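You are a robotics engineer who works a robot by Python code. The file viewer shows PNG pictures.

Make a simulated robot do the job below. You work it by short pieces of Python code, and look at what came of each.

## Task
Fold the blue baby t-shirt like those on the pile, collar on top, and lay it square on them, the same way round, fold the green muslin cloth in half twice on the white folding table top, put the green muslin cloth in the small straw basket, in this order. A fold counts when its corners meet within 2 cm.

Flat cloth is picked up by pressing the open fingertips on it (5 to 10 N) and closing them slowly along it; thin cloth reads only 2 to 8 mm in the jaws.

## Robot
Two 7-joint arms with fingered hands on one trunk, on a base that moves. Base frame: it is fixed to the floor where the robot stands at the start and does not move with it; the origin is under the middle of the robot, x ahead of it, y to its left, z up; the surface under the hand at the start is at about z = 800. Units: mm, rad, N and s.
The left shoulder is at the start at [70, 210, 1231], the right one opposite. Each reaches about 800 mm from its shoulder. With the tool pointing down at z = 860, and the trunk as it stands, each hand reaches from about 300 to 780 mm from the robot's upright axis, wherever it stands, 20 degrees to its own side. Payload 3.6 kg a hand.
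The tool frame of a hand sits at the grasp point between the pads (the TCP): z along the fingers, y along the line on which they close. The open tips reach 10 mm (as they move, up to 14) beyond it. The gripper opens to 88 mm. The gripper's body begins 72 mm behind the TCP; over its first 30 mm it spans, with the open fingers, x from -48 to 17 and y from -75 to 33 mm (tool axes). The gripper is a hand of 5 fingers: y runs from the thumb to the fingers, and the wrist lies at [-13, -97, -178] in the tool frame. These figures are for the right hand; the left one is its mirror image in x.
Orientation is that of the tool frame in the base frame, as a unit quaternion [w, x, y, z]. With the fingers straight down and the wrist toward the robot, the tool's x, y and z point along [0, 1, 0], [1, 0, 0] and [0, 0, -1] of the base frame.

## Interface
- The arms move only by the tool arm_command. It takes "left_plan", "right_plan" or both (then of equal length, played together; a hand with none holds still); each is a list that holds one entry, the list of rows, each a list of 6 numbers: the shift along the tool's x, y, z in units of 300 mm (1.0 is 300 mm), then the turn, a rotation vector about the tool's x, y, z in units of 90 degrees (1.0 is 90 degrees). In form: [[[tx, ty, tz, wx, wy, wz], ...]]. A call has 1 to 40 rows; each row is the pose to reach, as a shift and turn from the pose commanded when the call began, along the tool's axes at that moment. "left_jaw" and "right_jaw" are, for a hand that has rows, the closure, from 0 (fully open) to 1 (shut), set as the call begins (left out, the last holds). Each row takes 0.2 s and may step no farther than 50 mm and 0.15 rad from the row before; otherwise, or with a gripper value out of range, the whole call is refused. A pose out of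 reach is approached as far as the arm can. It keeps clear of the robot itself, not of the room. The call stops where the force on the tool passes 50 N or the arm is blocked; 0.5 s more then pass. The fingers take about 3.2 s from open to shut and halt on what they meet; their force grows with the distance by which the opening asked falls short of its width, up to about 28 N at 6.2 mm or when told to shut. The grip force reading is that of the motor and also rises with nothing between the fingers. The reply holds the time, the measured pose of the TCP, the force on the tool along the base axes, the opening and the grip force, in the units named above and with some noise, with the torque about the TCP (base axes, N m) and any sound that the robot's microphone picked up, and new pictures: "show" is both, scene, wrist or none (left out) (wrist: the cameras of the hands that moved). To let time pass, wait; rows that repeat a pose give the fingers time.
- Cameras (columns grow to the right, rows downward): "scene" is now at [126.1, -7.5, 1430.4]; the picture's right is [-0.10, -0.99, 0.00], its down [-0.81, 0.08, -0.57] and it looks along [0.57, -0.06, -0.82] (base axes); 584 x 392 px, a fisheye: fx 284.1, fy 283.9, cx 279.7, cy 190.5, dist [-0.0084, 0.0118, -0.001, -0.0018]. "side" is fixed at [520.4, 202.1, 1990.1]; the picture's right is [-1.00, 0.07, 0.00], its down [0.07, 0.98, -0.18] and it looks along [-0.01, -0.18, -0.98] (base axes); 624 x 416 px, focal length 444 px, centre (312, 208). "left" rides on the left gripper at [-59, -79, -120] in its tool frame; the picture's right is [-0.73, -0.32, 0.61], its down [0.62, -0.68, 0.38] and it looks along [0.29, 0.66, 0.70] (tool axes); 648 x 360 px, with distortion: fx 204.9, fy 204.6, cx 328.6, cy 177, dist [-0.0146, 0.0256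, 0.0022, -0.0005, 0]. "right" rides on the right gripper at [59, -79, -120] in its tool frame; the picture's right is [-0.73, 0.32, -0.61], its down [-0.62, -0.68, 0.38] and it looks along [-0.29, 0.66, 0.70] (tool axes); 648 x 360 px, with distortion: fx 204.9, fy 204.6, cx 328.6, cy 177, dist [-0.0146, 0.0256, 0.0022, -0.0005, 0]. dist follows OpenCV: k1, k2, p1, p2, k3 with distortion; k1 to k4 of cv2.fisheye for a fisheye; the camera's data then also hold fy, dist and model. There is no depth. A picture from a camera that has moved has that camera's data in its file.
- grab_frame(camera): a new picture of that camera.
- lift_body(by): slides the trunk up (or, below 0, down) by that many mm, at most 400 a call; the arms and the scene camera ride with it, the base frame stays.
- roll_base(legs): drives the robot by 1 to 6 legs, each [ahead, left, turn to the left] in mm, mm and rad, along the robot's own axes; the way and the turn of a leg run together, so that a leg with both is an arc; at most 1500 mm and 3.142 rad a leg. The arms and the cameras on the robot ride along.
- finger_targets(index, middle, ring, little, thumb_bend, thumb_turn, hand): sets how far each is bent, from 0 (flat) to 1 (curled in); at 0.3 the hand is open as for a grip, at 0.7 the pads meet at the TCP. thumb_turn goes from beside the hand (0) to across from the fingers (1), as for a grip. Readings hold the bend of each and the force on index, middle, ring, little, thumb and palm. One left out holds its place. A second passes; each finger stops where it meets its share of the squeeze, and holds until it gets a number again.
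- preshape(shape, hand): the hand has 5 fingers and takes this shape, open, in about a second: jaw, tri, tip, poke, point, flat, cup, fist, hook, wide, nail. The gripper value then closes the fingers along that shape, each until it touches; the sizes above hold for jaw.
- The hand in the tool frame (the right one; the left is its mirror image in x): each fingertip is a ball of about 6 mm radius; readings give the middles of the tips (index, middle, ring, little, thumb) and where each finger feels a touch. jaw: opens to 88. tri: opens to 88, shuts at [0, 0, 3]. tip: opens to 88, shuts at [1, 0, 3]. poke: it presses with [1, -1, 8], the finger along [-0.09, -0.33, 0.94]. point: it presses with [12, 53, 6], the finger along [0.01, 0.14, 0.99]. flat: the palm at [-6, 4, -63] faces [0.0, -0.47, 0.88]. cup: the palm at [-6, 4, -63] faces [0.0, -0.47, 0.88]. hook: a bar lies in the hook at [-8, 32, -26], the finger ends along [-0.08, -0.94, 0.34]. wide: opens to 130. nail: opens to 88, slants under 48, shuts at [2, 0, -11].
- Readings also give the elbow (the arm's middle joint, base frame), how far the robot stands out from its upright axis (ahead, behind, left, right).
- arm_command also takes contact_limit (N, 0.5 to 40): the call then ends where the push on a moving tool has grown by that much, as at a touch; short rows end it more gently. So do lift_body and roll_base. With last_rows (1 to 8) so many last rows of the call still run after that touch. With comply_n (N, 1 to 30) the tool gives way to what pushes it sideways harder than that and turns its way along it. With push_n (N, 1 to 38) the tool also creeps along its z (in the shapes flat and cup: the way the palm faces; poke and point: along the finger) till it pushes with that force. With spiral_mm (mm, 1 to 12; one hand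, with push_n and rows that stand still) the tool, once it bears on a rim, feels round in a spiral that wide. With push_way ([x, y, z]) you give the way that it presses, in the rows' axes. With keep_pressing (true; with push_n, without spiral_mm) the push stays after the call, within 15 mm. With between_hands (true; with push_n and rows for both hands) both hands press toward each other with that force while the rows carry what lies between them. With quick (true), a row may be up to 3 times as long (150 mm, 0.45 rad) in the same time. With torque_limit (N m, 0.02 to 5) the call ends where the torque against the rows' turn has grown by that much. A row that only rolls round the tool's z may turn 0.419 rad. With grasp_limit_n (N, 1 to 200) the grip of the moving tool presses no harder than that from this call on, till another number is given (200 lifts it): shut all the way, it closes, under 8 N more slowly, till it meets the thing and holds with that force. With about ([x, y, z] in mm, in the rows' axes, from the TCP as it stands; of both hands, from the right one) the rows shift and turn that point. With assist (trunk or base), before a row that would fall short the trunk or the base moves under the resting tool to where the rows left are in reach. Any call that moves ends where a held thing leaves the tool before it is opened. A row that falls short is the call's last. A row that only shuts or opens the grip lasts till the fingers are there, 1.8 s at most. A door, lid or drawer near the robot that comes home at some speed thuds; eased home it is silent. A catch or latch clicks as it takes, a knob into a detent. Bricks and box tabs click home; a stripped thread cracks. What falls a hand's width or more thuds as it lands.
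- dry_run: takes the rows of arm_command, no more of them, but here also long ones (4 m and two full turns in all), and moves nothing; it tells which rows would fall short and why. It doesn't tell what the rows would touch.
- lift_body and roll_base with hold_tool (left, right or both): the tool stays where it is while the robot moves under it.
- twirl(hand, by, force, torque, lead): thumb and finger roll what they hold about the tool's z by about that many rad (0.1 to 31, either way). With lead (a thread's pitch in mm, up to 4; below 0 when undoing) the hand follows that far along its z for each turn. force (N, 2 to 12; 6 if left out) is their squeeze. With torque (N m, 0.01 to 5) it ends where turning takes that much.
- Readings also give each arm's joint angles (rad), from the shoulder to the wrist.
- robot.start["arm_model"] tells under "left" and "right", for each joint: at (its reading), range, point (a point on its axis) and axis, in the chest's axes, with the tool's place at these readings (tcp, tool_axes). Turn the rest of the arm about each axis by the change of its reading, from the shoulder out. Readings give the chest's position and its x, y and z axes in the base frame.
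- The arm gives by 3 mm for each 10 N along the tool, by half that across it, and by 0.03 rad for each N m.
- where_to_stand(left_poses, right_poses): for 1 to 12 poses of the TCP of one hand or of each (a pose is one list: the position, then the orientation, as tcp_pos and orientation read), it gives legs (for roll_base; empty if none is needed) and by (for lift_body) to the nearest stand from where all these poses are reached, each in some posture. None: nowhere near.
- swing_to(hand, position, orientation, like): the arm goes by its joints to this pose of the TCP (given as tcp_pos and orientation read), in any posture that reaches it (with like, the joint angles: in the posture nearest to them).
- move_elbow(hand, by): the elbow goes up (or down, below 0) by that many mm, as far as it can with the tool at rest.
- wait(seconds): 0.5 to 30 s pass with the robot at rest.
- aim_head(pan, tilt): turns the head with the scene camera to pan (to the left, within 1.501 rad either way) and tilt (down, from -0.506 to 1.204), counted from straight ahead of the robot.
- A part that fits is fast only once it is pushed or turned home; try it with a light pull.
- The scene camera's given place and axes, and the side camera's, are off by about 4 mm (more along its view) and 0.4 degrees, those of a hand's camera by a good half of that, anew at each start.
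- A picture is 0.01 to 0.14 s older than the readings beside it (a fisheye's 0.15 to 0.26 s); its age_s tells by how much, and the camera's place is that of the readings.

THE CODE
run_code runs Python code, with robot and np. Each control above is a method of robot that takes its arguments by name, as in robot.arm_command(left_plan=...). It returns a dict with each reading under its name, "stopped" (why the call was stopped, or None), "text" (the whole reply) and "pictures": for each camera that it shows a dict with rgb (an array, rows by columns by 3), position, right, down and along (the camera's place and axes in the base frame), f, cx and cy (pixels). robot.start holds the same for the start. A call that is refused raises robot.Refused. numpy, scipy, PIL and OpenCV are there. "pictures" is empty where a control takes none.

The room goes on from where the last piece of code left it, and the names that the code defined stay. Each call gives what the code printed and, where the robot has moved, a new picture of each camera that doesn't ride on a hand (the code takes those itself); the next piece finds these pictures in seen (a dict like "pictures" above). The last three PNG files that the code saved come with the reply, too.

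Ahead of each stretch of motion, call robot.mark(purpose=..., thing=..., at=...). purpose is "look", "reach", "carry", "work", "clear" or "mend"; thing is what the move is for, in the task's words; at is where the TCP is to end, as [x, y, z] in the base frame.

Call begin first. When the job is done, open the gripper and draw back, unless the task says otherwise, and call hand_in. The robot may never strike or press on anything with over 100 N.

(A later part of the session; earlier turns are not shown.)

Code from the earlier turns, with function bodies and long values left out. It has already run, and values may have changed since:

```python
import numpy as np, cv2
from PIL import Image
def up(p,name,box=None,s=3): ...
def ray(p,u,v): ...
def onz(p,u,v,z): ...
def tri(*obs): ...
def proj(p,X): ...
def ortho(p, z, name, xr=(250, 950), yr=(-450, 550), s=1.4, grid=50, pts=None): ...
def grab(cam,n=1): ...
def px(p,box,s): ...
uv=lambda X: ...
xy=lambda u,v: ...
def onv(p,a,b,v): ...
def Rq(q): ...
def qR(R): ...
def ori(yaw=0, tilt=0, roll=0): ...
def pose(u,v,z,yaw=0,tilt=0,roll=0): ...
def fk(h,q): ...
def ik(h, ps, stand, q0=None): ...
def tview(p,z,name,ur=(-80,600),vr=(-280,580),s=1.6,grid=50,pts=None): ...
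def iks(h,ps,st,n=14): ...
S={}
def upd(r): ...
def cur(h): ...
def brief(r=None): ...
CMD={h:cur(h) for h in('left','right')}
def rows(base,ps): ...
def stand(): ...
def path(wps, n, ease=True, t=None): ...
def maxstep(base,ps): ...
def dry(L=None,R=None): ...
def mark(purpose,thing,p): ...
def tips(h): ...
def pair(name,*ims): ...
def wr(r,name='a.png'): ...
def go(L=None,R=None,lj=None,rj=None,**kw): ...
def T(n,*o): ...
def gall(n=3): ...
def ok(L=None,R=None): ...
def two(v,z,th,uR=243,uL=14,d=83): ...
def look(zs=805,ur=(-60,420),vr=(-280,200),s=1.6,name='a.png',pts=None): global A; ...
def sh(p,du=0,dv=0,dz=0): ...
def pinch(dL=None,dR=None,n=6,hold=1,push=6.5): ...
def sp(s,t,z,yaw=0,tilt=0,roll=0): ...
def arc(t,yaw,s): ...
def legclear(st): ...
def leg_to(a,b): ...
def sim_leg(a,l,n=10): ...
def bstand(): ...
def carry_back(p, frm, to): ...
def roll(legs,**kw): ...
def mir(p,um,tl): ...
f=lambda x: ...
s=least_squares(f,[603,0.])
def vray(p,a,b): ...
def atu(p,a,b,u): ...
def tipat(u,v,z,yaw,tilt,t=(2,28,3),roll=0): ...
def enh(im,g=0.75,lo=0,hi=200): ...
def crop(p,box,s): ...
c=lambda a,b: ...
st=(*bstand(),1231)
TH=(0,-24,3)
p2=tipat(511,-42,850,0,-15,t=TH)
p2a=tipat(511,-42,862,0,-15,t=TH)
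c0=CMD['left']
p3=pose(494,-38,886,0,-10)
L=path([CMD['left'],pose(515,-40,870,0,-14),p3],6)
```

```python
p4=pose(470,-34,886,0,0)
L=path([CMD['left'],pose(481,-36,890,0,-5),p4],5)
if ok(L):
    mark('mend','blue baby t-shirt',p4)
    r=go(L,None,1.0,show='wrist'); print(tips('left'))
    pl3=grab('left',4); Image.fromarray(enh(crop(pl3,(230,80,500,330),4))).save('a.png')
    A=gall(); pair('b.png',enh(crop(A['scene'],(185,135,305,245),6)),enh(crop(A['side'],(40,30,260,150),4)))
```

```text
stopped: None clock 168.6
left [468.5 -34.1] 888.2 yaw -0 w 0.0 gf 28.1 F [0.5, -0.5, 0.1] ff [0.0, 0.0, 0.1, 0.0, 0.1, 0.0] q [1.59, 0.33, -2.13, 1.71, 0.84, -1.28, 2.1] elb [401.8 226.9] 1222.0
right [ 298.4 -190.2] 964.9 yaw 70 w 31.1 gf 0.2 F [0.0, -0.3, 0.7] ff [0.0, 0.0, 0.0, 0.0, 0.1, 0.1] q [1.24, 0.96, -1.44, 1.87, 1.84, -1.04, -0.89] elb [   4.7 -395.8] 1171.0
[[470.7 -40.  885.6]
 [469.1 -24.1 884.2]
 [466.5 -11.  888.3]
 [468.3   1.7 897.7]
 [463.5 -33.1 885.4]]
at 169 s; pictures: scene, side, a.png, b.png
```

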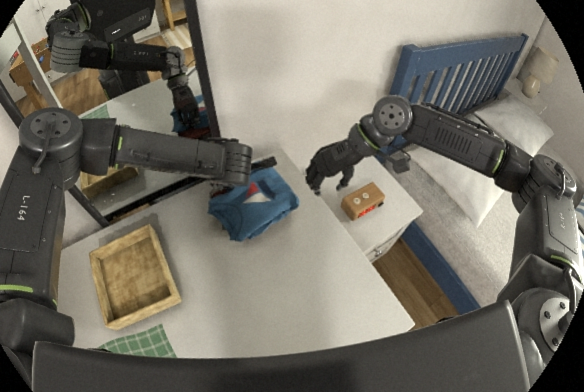

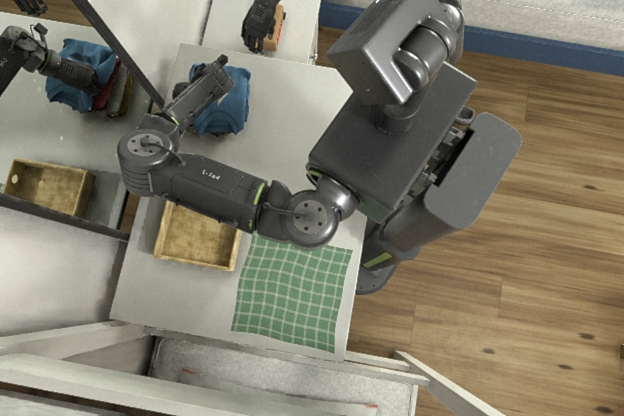

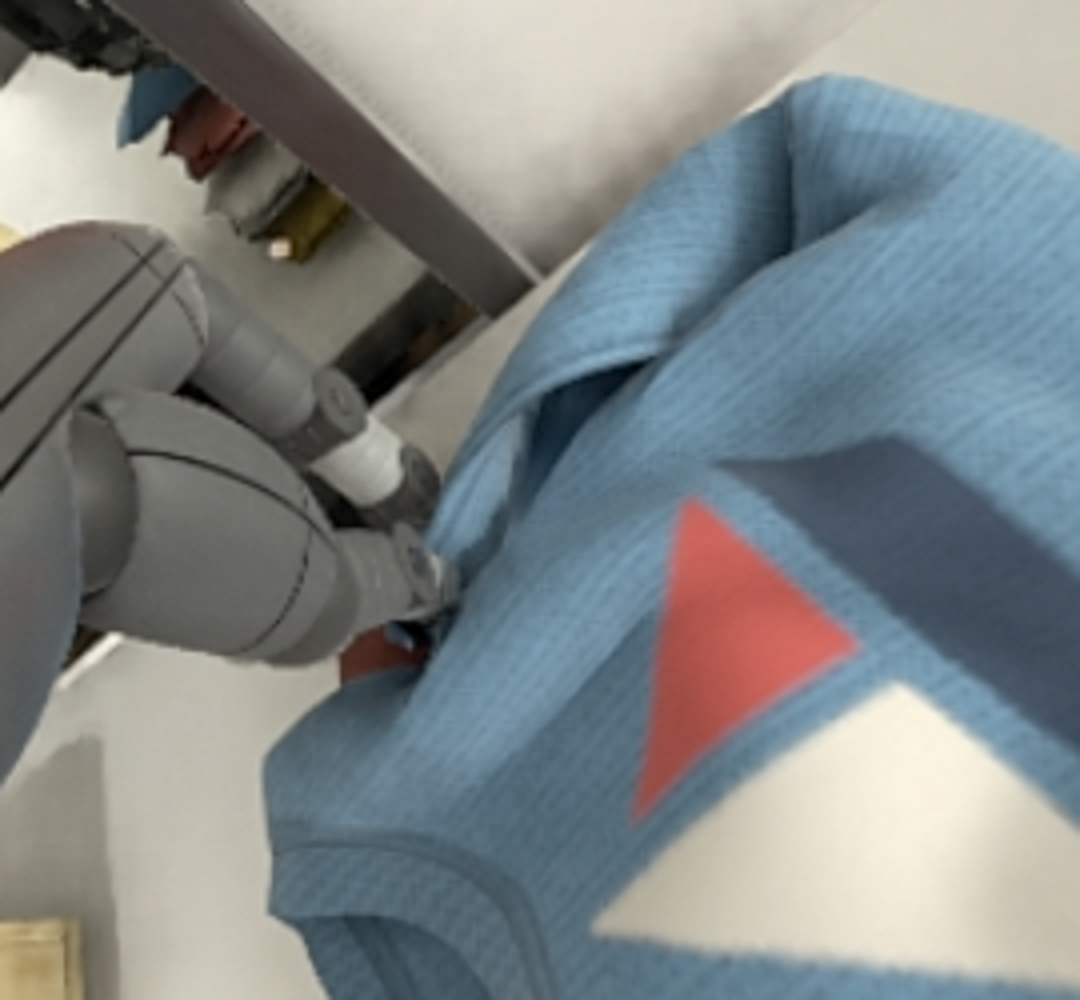

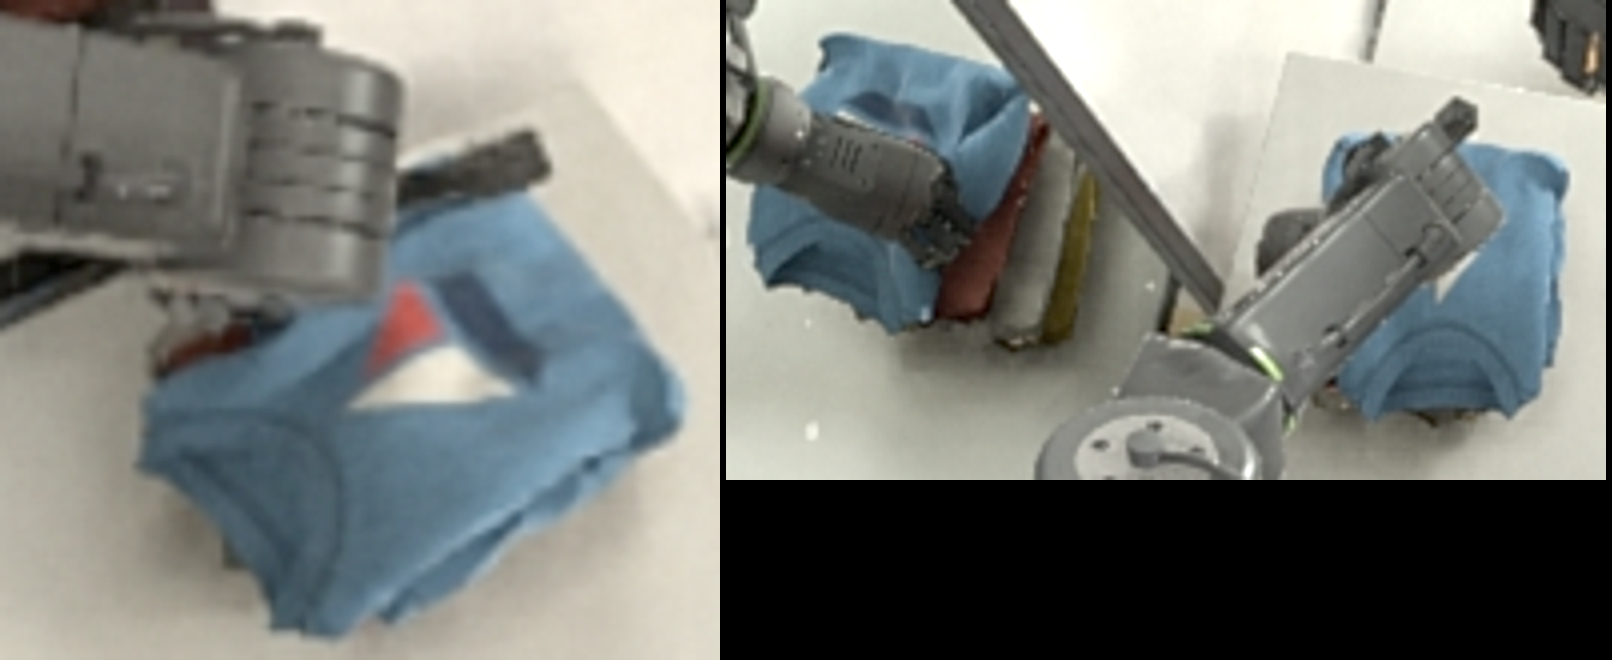

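```python
p5=pose(472,-32,862,0,0)
L=path([CMD['left'],p5],8,ease=False)
if ok(L):
    mark('mend','blue baby t-shirt',p5)
    r=go(L,None,1.0,contact_limit=4,show='wrist'); print(tips('left'))
    pl3=grab('left',4); Image.fromarray(enh(crop(pl3,(230,80,500,330),4))).save('a.png')
    A=gall(); pair('b.png',enh(crop(A['scene'],(185,135,305,245),6)),enh(crop(A['side'],(40,30,260,150),4)))
```

```text
left off the last row by 14.2
["stopped in row 7 (left hand): the force on the tool changed by as much as was asked; the commanded pose now lies on the row's line, as far along as the tool got"]
stopped: stopped in row 7 (left hand): the force on the tool changed by as much as was asked; the commanded pose now lies on the row's line, as far along as the tool got clock 170.6
left [469.6 -32.5] 876.0 yaw -0 w 0.0 gf 27.7 F [0.7, -0.3, 1.8] ff [0.0, 0.0, 0.1, 0.0, 0.1, 0.1] q [1.56, 0.32, -2.14, 1.69, 0.82, -1.27, 2.1] elb [400.8 226.6] 1213.0
right [ 298.5 -190.1] 964.8 yaw 70 w 31.1 gf 0.0 F [0.4, -0.3, 0.4] ff [0.1, 0.0, 0.0, 0.0, 0.0, 0.0] q [1.24, 0.96, -1.44, 1.87, 1.84, -1.04, -0.89] elb [   4.7 -395.8] 1170.0
[[471.8 -38.4 873.4]
 [470.2 -22.5 872. ]
 [467.7  -9.4 876.1]
 [469.5   3.4 885.5]
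 [464.6 -31.5 873.2]]
at 171 s; pictures: scene, side, a.png, b.png
```

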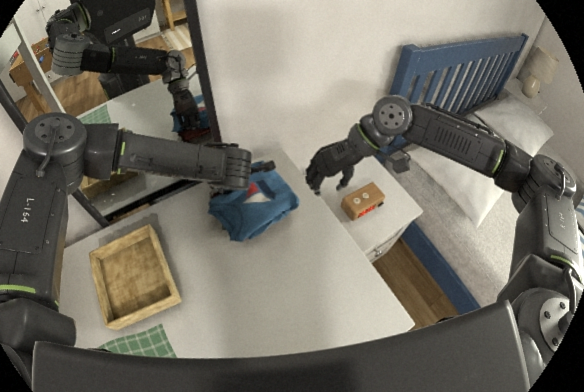

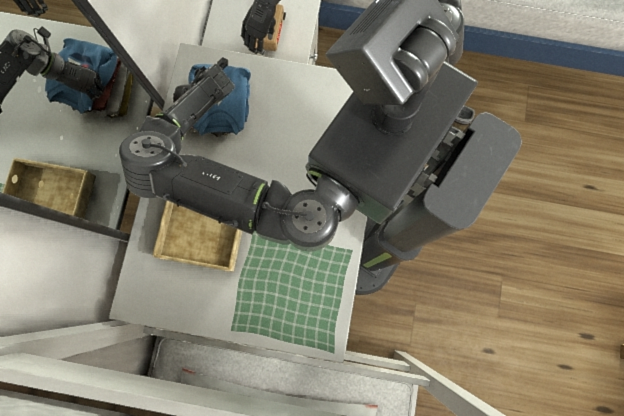

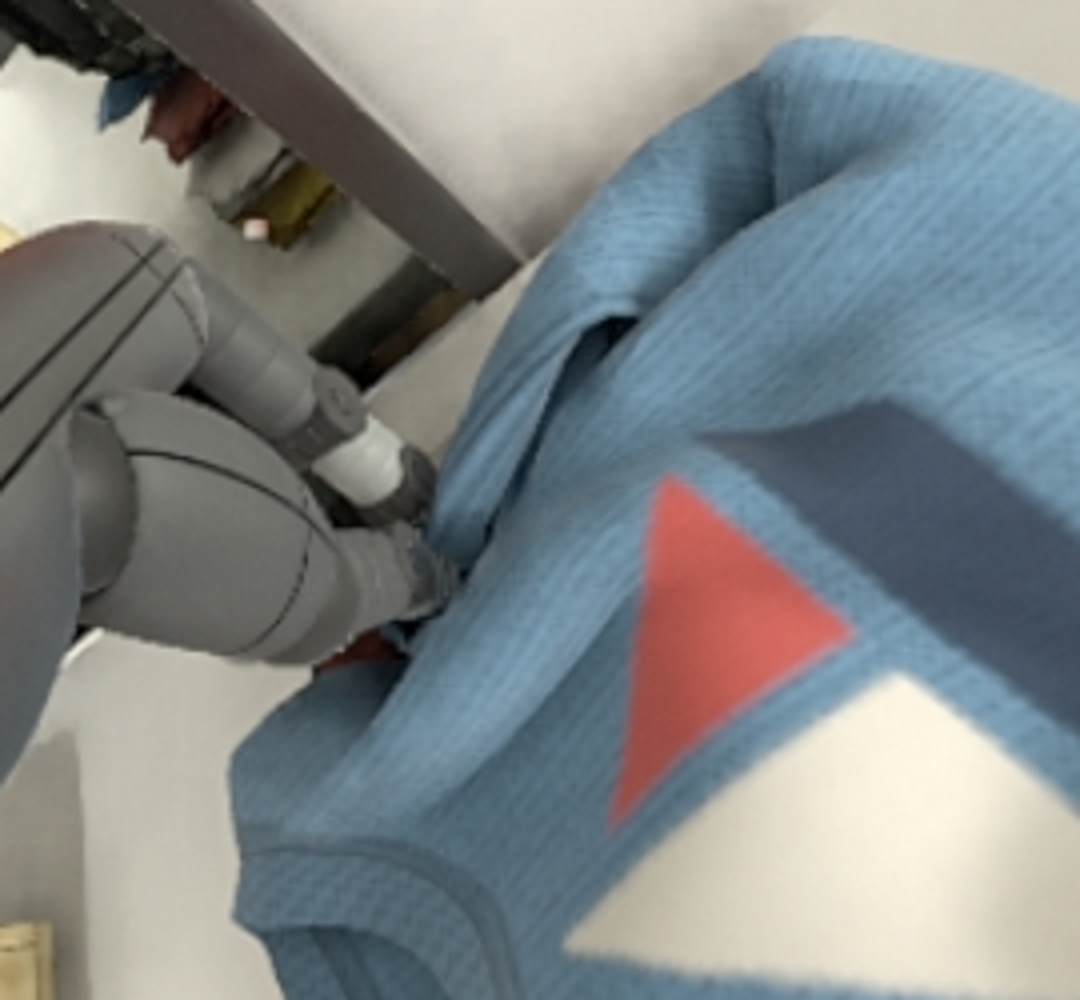

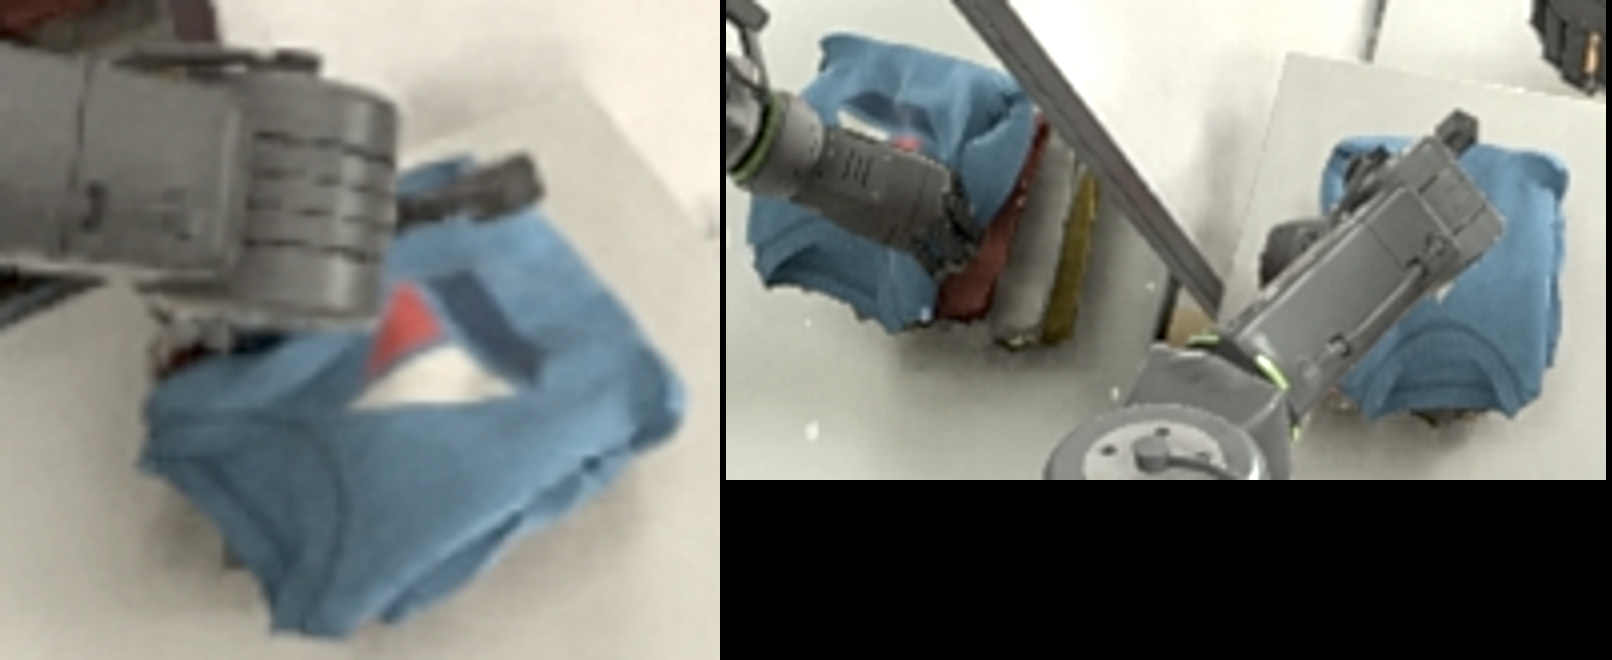

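```python
c0=CMD['left']
p6=pose(478,-26,935,0,-8)
L=[sh(c0,0,0,1),sh(c0,0,0,3),sh(c0,0,0,6),sh(c0,0,0,11)]
L+=path([L[-1],p6],4)
if ok(L):
    mark('clear','blue baby t-shirt',p6)
    r=go(L,None,0.78,show='wrist'); print(tips('left'))
    pl4=grab('left',6); Image.fromarray(enh(crop(pl4,(250,80,560,340),4))).save('a.png')
    A=gall(); pair('b.png',enh(crop(A['scene'],(185,135,305,245),6)),enh(crop(A['side'],(40,30,260,150),4)))
```

```text
stopped: None clock 173.4
left [477.9 -26.4] 934.6 yaw -0 w 19.1 gf 0.0 F [-0.4, -0.5, -0.6] ff [0.0, 0.0, 0.1, 0.0, 0.0, 0.0] q [1.69, 0.42, -2.05, 1.72, 1.08, -1.24, 1.89] elb [404.4 253.3] 1249.0
right [ 298.5 -190.1] 965.0 yaw 70 w 31.1 gf 0.1 F [0.2, -0.3, 0.1] ff [0.0, 0.0, 0.0, 0.0, 0.0, 0.0] q [1.25, 0.96, -1.43, 1.87, 1.84, -1.04, -0.88] elb [   4.7 -395.8] 1170.0
[[493.1 -31.1 928.7]
 [493.6 -17.6 929.9]
 [493.6  -3.8 932.6]
 [496.8   9.7 942.8]
 [460.6 -27.1 934.1]]
at 173 s; pictures: scene, side, a.png, b.png
```

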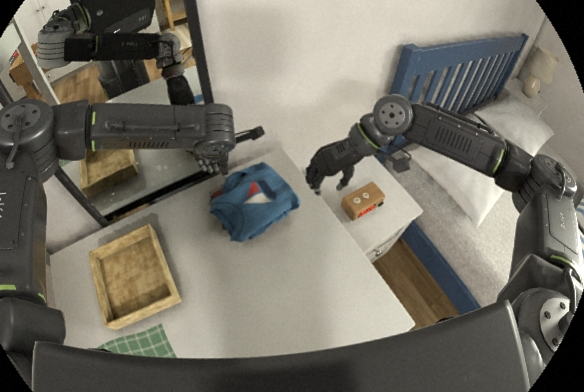

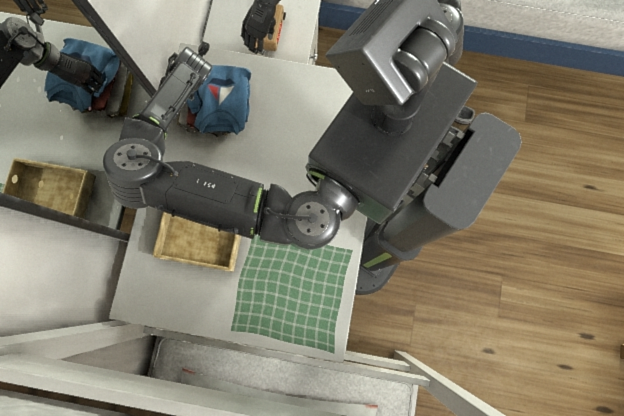

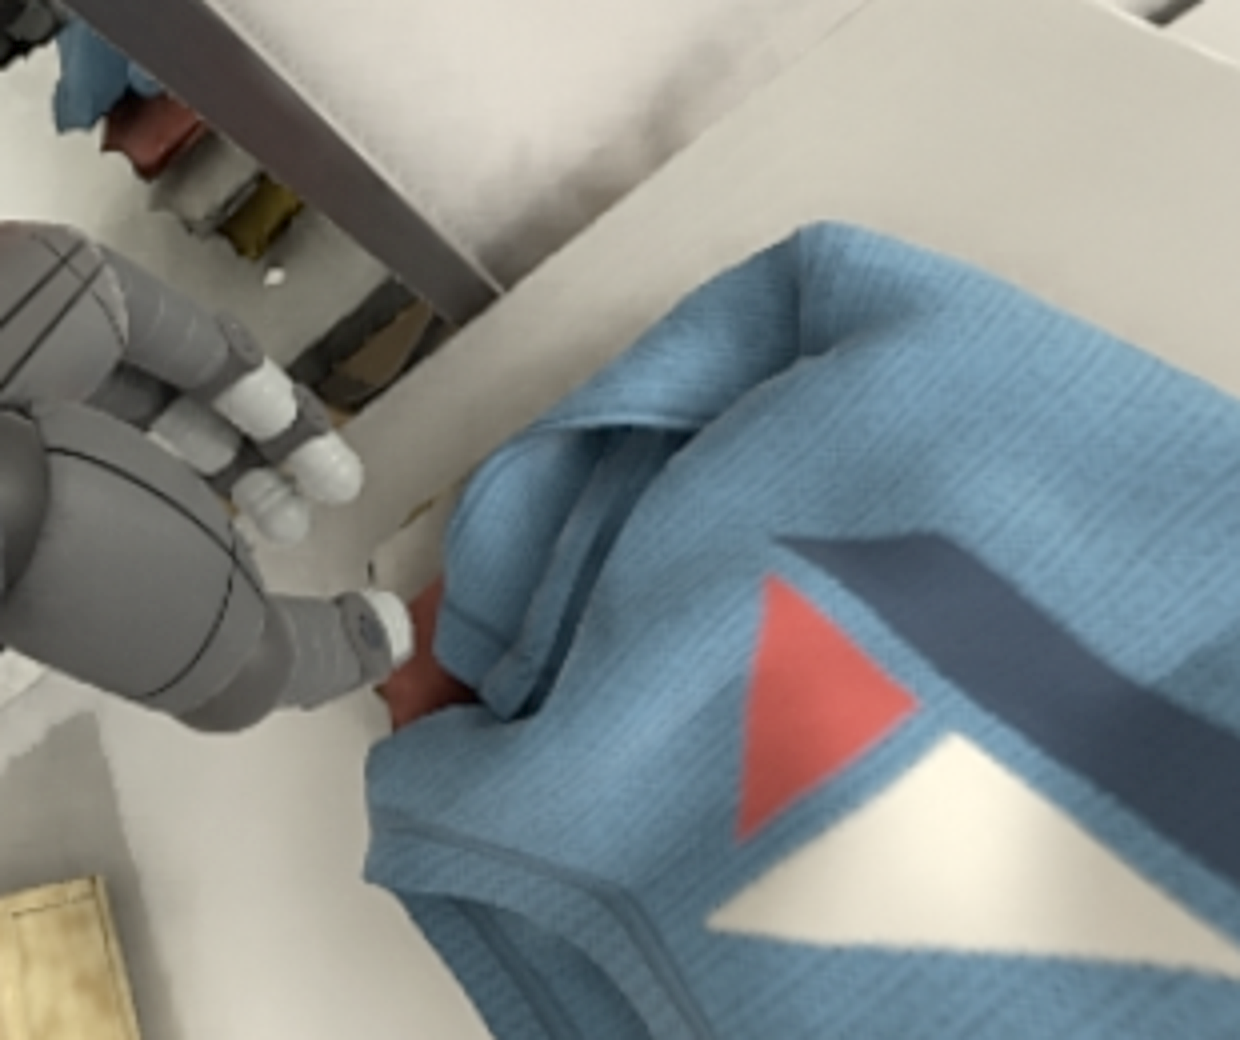

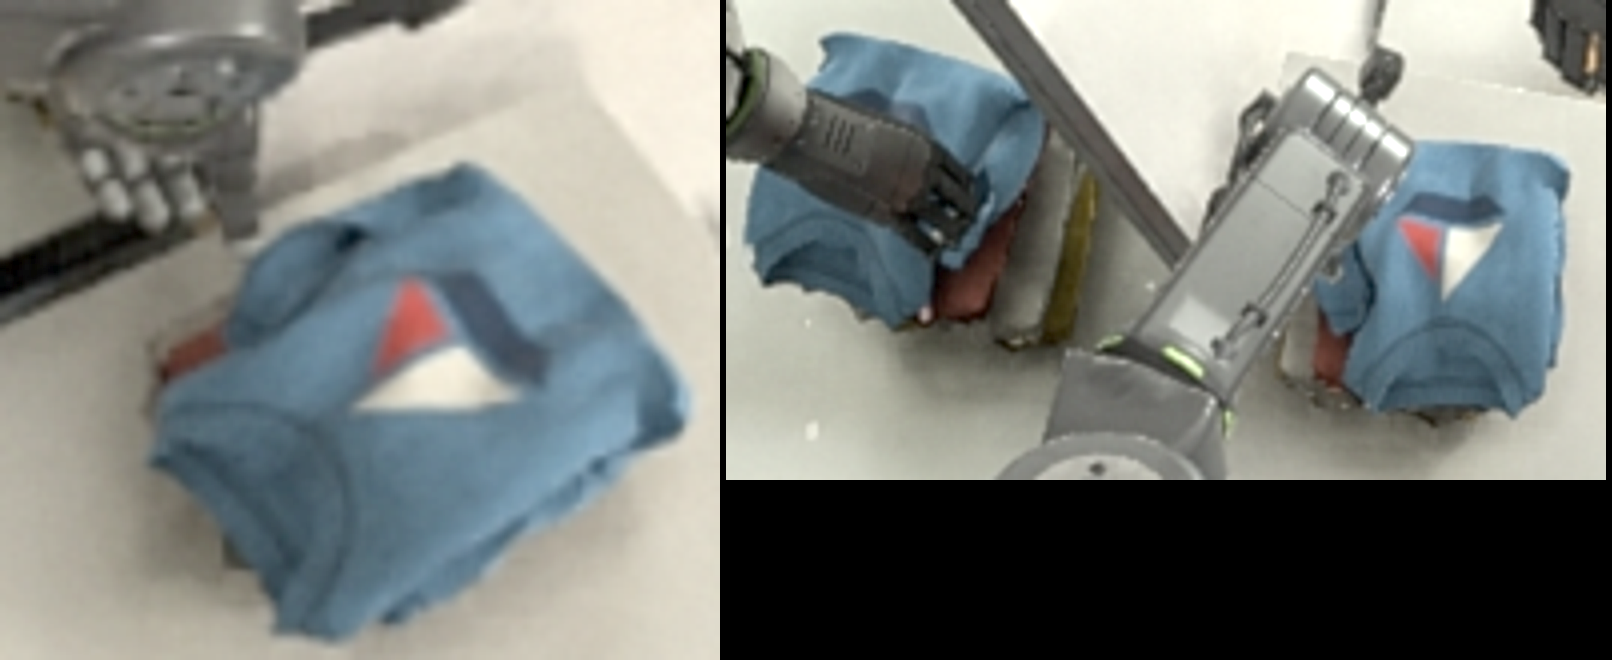

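```python
A={k:grab(k,10) for k in ('scene','side','left','right')}
n_=px(pl4,(250,80,560,340),4); bS=(200,150,305,245); c=px(A['scene'],bS,10)
Image.fromarray(enh(crop(A['scene'],bS,10),0.9,10,170)).save('b.png')
ur=(290,590); vr=(-200,90)
pair('a.png',enh(tview(A['scene'],880,None,ur,vr,2.2)),enh(tview(A['left'],880,None,ur,vr,2.2)))
pair('c.png',enh(tview(A['side'],880,None,ur,vr,2.2)),enh(tview(mir(A['side'],*s.x),880,None,ur,vr,2.2)))
```

```text
at 173 s; pictures: b.png, a.png, c.png
```

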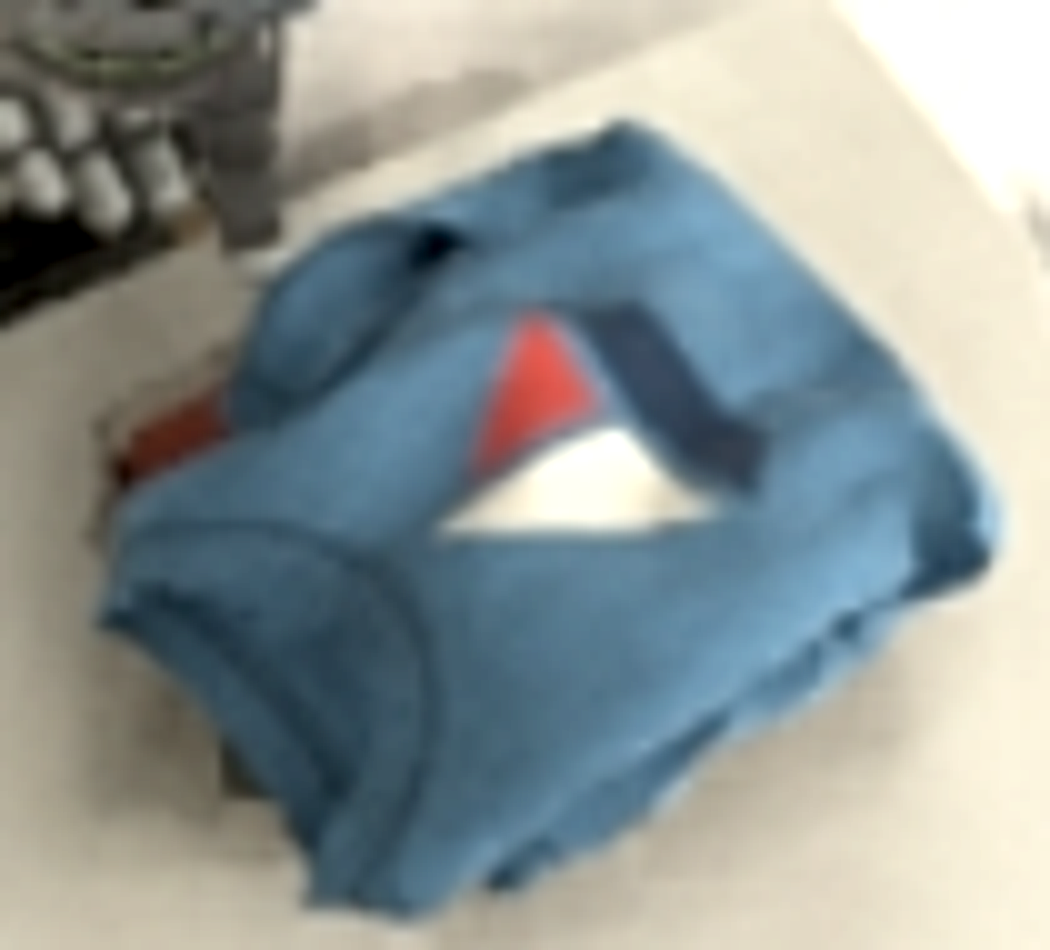

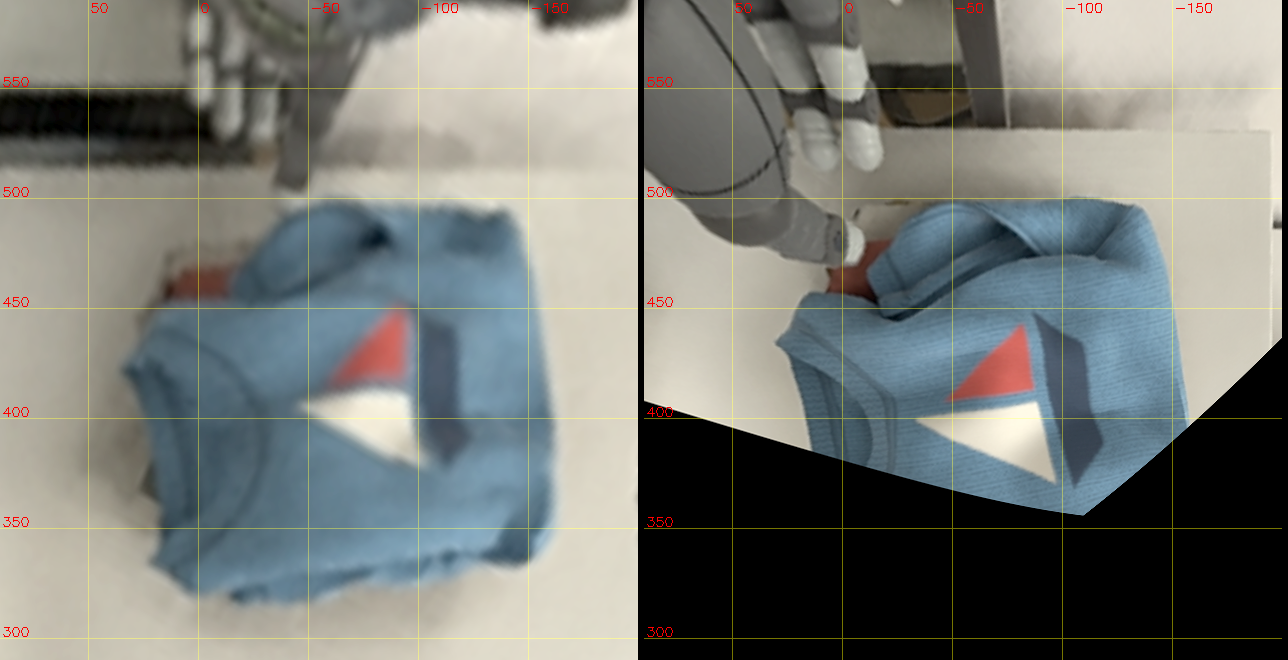

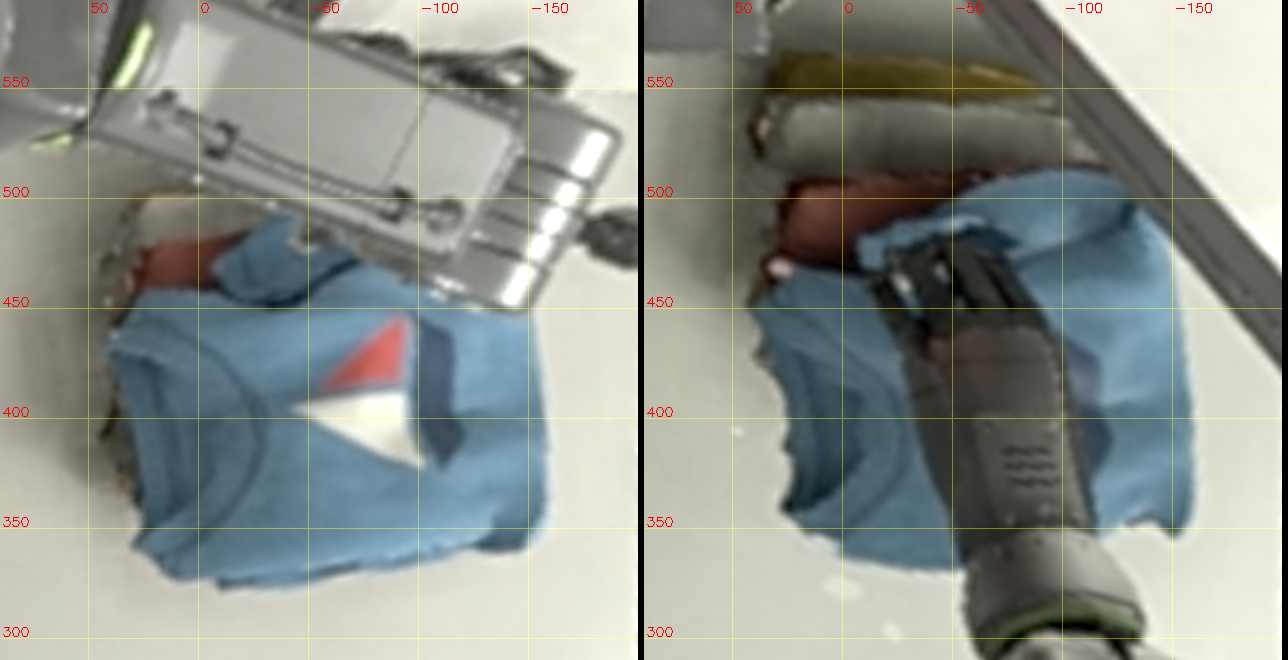

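```python
sd=lambda u,v,z=880:(A['side'],*proj(A['side'],np.array([*xy(u,v),z])))
mm=lambda u,v,z=880:(mir(A['side'],*s.x),*proj(mir(A['side'],*s.x),np.array([*xy(u,v),z])))
T('far shoulder',n_(368,752),c(112,515))
T('far neck tip',n_(367,878),c(102,622))
T('flap hem corner',n_(436,655),c(222,410))
T('flap seam top',n_(540,425),c(365,218))
T('flap seam under',n_(715,428),c(470,243))
T('dent',n_(515,720),c(265,425))
T('red corner',n_(375,688),c(115,455))
T('sail tip',n_(738,843),c(475,478))
T('white sail tip',n_(706,922),c(437,533))
T('fold far corner',n_(815,222),c(625,122))
for yaw in (0,10,20):
  for (u,z,tilt) in ((467,860,-13),(490,905,-10)):
    p=tipat(u,6,z,yaw,tilt,t=(2,22,3)); print(yaw,ik('left',p,st,np.array(S['left_joint angles'])))
```

```text
far shoulder [457.6  20.5] 869.0 [1.7, 1.7]
far neck tip [433.   34.7] 867.7 [2.9, 2.9]
flap hem corner [464.3 -13.4] 880.7 [2.2, 2.2]
flap seam top [490.1 -65.7] 892.4 [1.6, 1.6]
flap seam under [471.7 -89.6] 886.3 [2.8, 2.8]
dent [445.1 -22.1] 888.9 [2.0, 2.0]
red corner [471.1  12.3] 869.4 [0.2, 0.2]
sail tip [406.6 -53. ] 895.6 [3.4, 3.4]
white sail tip [399.2 -39.9] 892.8 [3.0, 3.0]
fold far corner [ 497.4 -139.5] 875.4 [2.7, 2.7]
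0 (array([ 1.55863865,  0.45529458, -2.10961407,  1.73657904,  1.00645943,
       -1.1513839 ,  1.94599414]), 0.0, (np.float64(404.0), np.float64(267.0), 1214))
0 (array([ 1.64856454,  0.48466375, -2.0877892 ,  1.76176467,  1.04380101,
       -1.1927386 ,  1.89986131]), 0.0, (np.float64(404.0), np.float64(276.0), 1240))
10 (array([ 1.54271318,  0.4208815 , -2.08640403,  1.69909169,  1.04989187,
       -1.22849152,  2.0841733 ]), 0.0, (np.float64(403.0), np.float64(256.0), 1210))
10 (array([ 1.63327535,  0.44267385, -2.06692023,  1.71820423,  1.08913388,
       -1.27646963,  2.03816307]), 0.0, (np.float64(404.0), np.float64(262.0), 1236))
20 (array([ 1.52759176,  0.38633962, -2.06446048,  1.6522337 ,  1.1018736 ,
       -1.29676106,  2.21448292]), 0.0, (np.float64(402.0), np.float64(246.0), 1206))
20 (array([ 1.6181116 ,  0.4008967 , -2.04714329,  1.6634888 ,  1.14362377,
       -1.35105638,  2.16695262]), 0.0, (np.float64(403.0), np.float64(249.0), 1233))
at 173 s; pictures: none, as the robot has not moved
```

```python
FT=(2,16,3)
q1=tipat(468,10,885,10,-15,t=FT); q2=tipat(468,10,861,10,-15,t=FT)
L=path([CMD['left'],q1],5)
if ok(L):
    mark('mend','blue baby t-shirt',q2)
    r=go(L,None,0.76); print(tips('left'))
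    Image.fromarray(enh(crop(grab('left',4),(250,80,560,340),4))).save('a.png')
```

```text
stopped: None clock 174.9
left [453.5   5.4] 891.3 yaw 10 w 20.6 gf 0.1 F [0.2, -0.4, -0.2] ff [0.0, 0.1, 0.0, 0.0, 0.0, 0.0] q [1.59, 0.48, -2.05, 1.75, 1.11, -1.25, 2.03] elb [405.9 272.2] 1221.9
right [ 298.5 -190. ] 964.9 yaw 70 w 31.1 gf 0.1 F [0.2, -0.6, 0.3] ff [0.0, 0.0, 0.1, 0.0, 0.1, 0.0] q [1.25, 0.96, -1.43, 1.87, 1.84, -1.04, -0.88] elb [   4.7 -395.8] 1170.0
[[470.6   3.  884.6]
 [467.4  18.  883.7]
 [466.   31.2 887.2]
 [466.7  44.4 896.4]
 [436.7   1.7 892.8]]
at 175 s; pictures: scene, side, a.png
```

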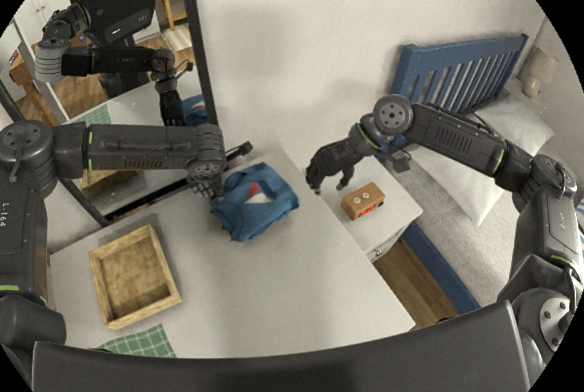

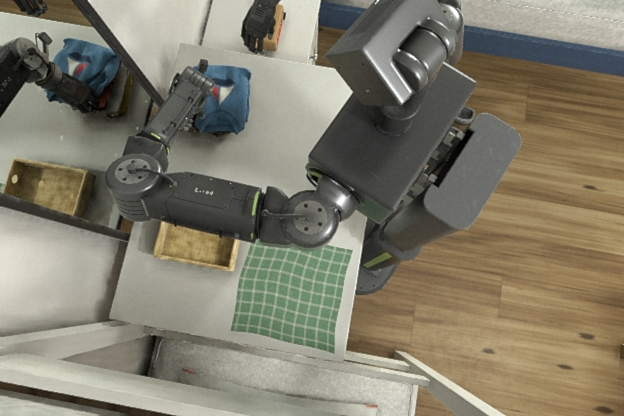

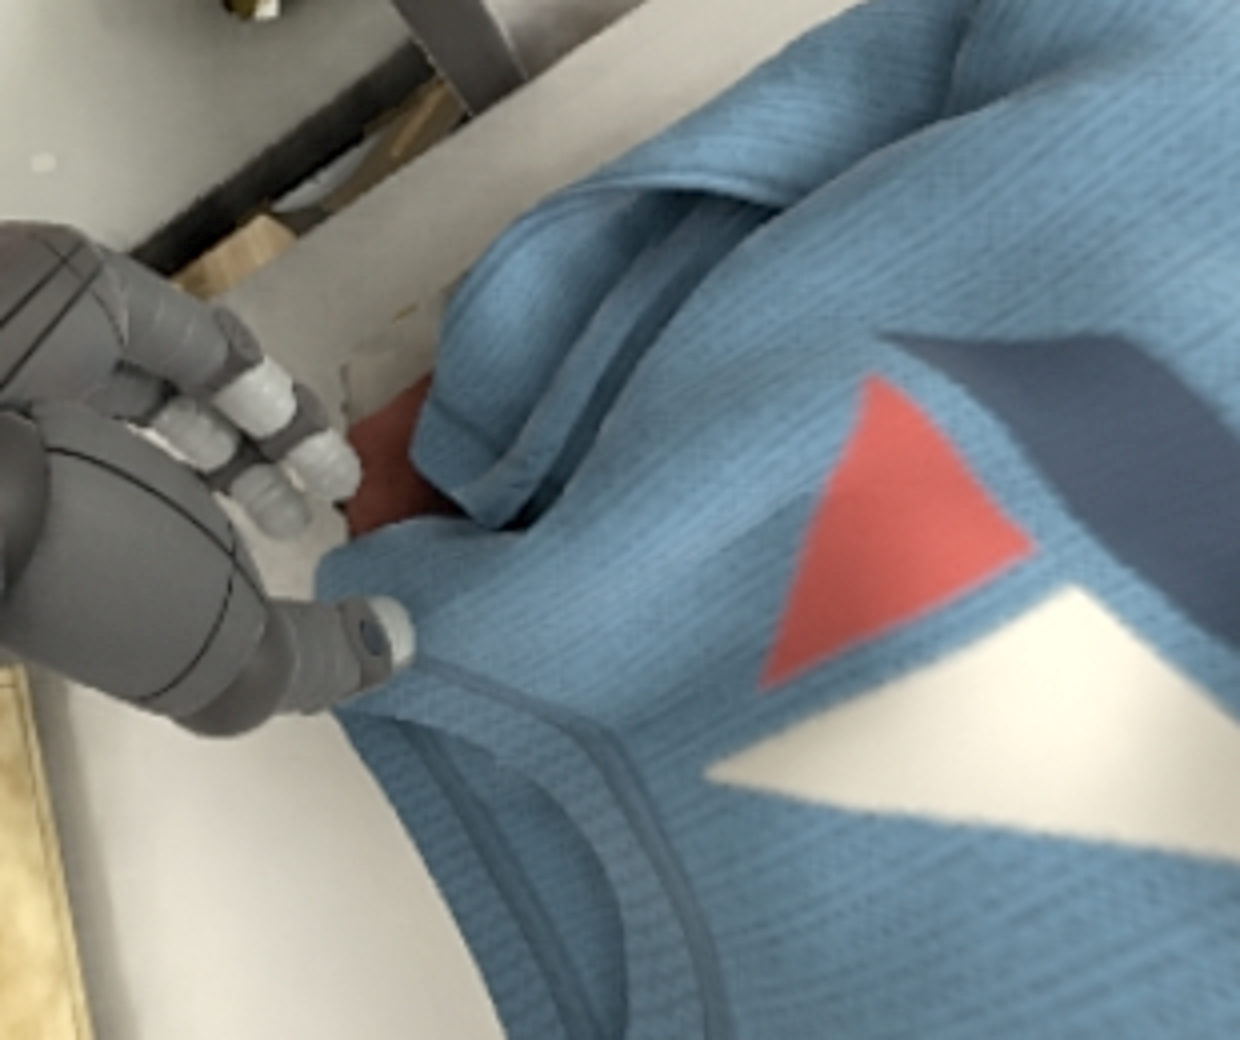

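```python
q2=tipat(467,9,861,10,-15,t=FT)
L=path([CMD['left'],q2],6,ease=False)
r=go(L,None,0.76,contact_limit=4); print(tips('left'))
Image.fromarray(enh(crop(grab('left',4),(250,80,560,340),4))).save('a.png')
```

```text
left off the last row by 4.9
["stopped in row 6 (left hand): the force on the tool changed by as much as was asked; the commanded pose now lies on the row's line, as far along as the tool got"]
stopped: stopped in row 6 (left hand): the force on the tool changed by as much as was asked; the commanded pose now lies on the row's line, as far along as the tool got clock 176.8
left [453.4   4.3] 872.9 yaw 10 w 20.6 gf 0.0 F [-0.1, -0.1, 0.0] ff [0.2, 0.1, 0.0, 0.1, 0.0, 0.0] q [1.56, 0.46, -2.06, 1.72, 1.09, -1.23, 2.04] elb [405.9 268.1] 1211.0
right [ 298.7 -190.2] 964.9 yaw 70 w 31.1 gf 0.0 F [0.5, 0.0, 0.1] ff [0.0, 0.0, 0.0, 0.1, 0.0, 0.0] q [1.25, 0.96, -1.43, 1.88, 1.85, -1.05, -0.88] elb [   4.7 -395.8] 1167.9
[[469.6   1.7 866.2]
 [466.6  15.2 865.6]
 [465.9  30.1 868.7]
 [466.6  43.4 877.9]
 [436.1   0.4 874.2]]
at 177 s; pictures: scene, side, a.png
```

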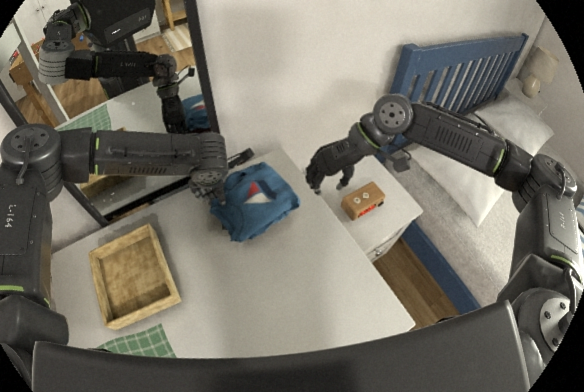

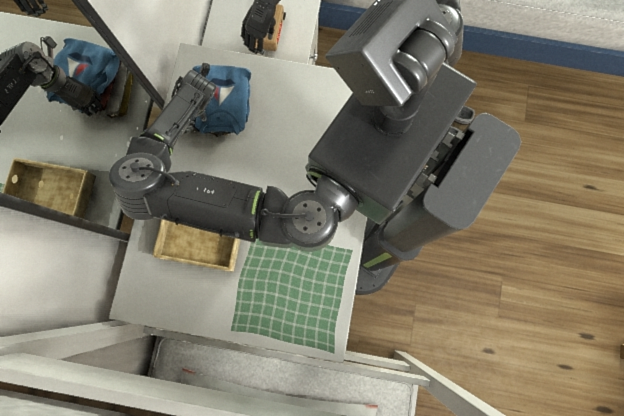

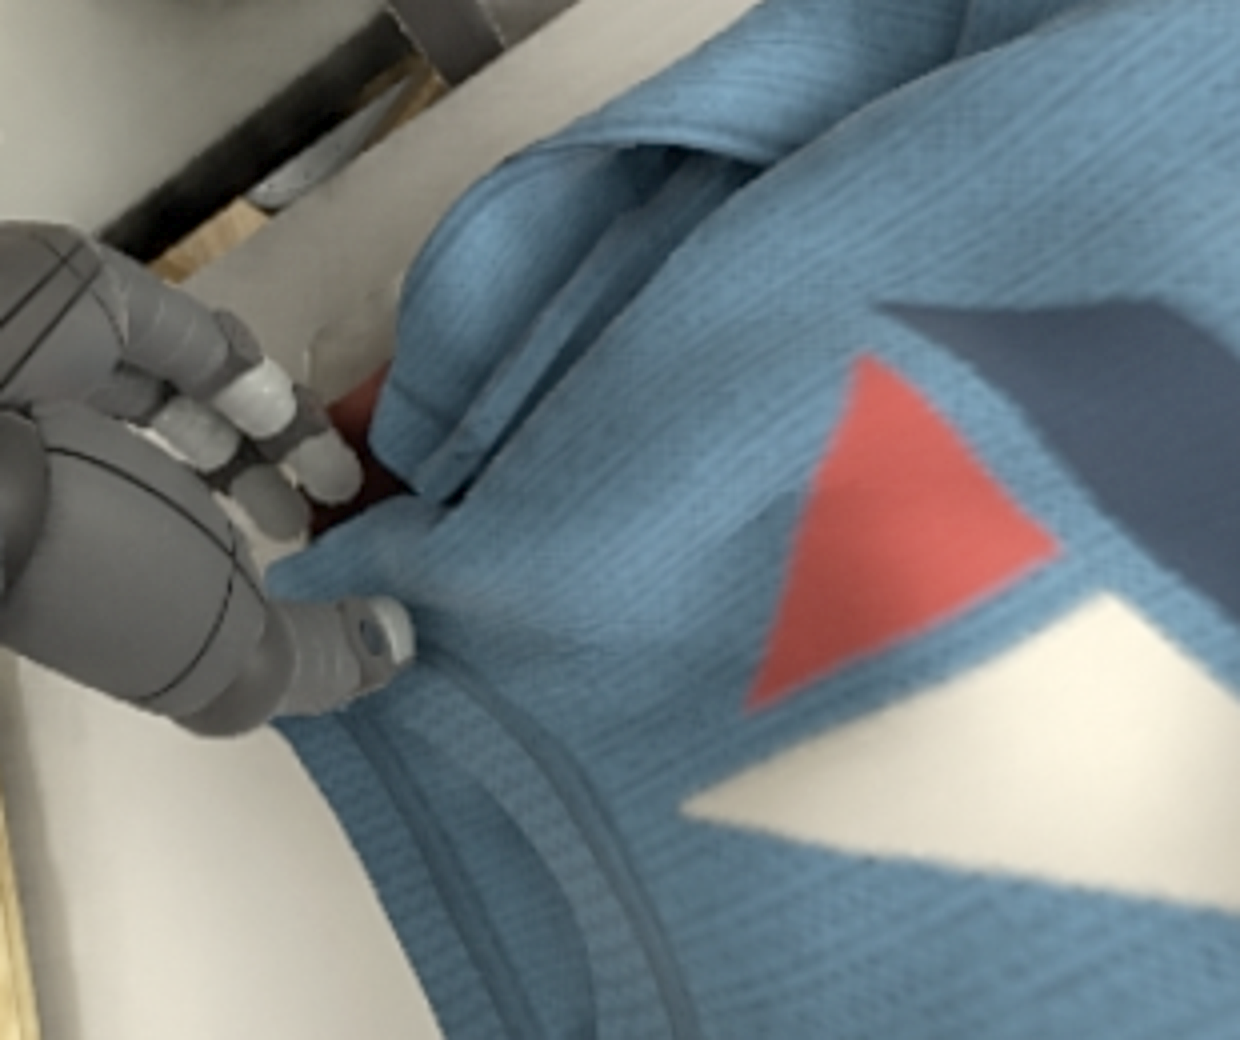

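```python
c0=CMD['left']
L=[sh(c0,2*min(1,(i+1)/4),0,-2.5*min(1,(i+1)/2)) for i in range(6)]
r=go(L,None,1.0); print(tips('left'))
a=enh(crop(grab('left',4),(250,80,560,340),3))
q3=pose(466,8,903,10,-12)
L=path([CMD['left'],pose(458,5,888,10,-14),q3],5)
mark('mend','blue baby t-shirt',q3)
r=go(L,None,1.0); print(tips('left'))
pair('a.png',a,enh(crop(grab('left',4),(250,80,560,340),3)))
A=gall(); pair('b.png',enh(crop(A['scene'],(185,135,305,245),6)),enh(crop(A['side'],(40,30,260,150),4)))
```

```text
stopped: None clock 178.7
left [455.    5.4] 872.4 yaw 10 w 0.0 gf 28.3 F [-0.9, 0.4, 2.7] ff [0.6, 0.1, 0.0, 0.0, 0.0, 0.1] q [1.56, 0.46, -2.06, 1.71, 1.09, -1.22, 2.04] elb [405.9 268.1] 1210.0
right [ 298.3 -189.9] 965.1 yaw 70 w 31.1 gf 0.2 F [0.9, 0.4, 0.3] ff [0.0, 0.0, 0.0, 0.1, 0.0, 0.1] q [1.25, 0.96, -1.43, 1.87, 1.85, -1.05, -0.88] elb [   4.7 -395.8] 1167.9
[[459.5   1.7 867.1]
 [456.6  13.4 866.1]
 [450.7  28.7 872.7]
 [451.8  40.2 882.6]
 [447.7   3.9 869.9]]
stopped: None clock 180.5
left [465.2   8.2] 903.8 yaw 10 w 0.0 gf 27.7 F [-0.1, 0.0, -0.2] ff [0.0, 0.0, 0.0, 0.0, 0.0, 0.0] q [1.66, 0.46, -2.11, 1.76, 1.12, -1.24, 2.05] elb [405.6 269.1] 1240.0
right [ 298.7 -190.2] 965.2 yaw 70 w 31.1 gf 0.0 F [0.6, 0.6, 0.2] ff [0.0, 0.1, 0.0, 0.1, 0.0, 0.0] q [1.26, 0.96, -1.45, 1.87, 1.85, -1.03, -0.89] elb [   4.7 -395.8] 1172.0
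[[470.    4.6 898.6]
 [467.1  16.3 897.7]
 [460.8  31.5 904.2]
 [461.5  42.9 914.3]
 [458.    6.8 901. ]]
at 180 s; pictures: scene, side, a.png, b.png
```

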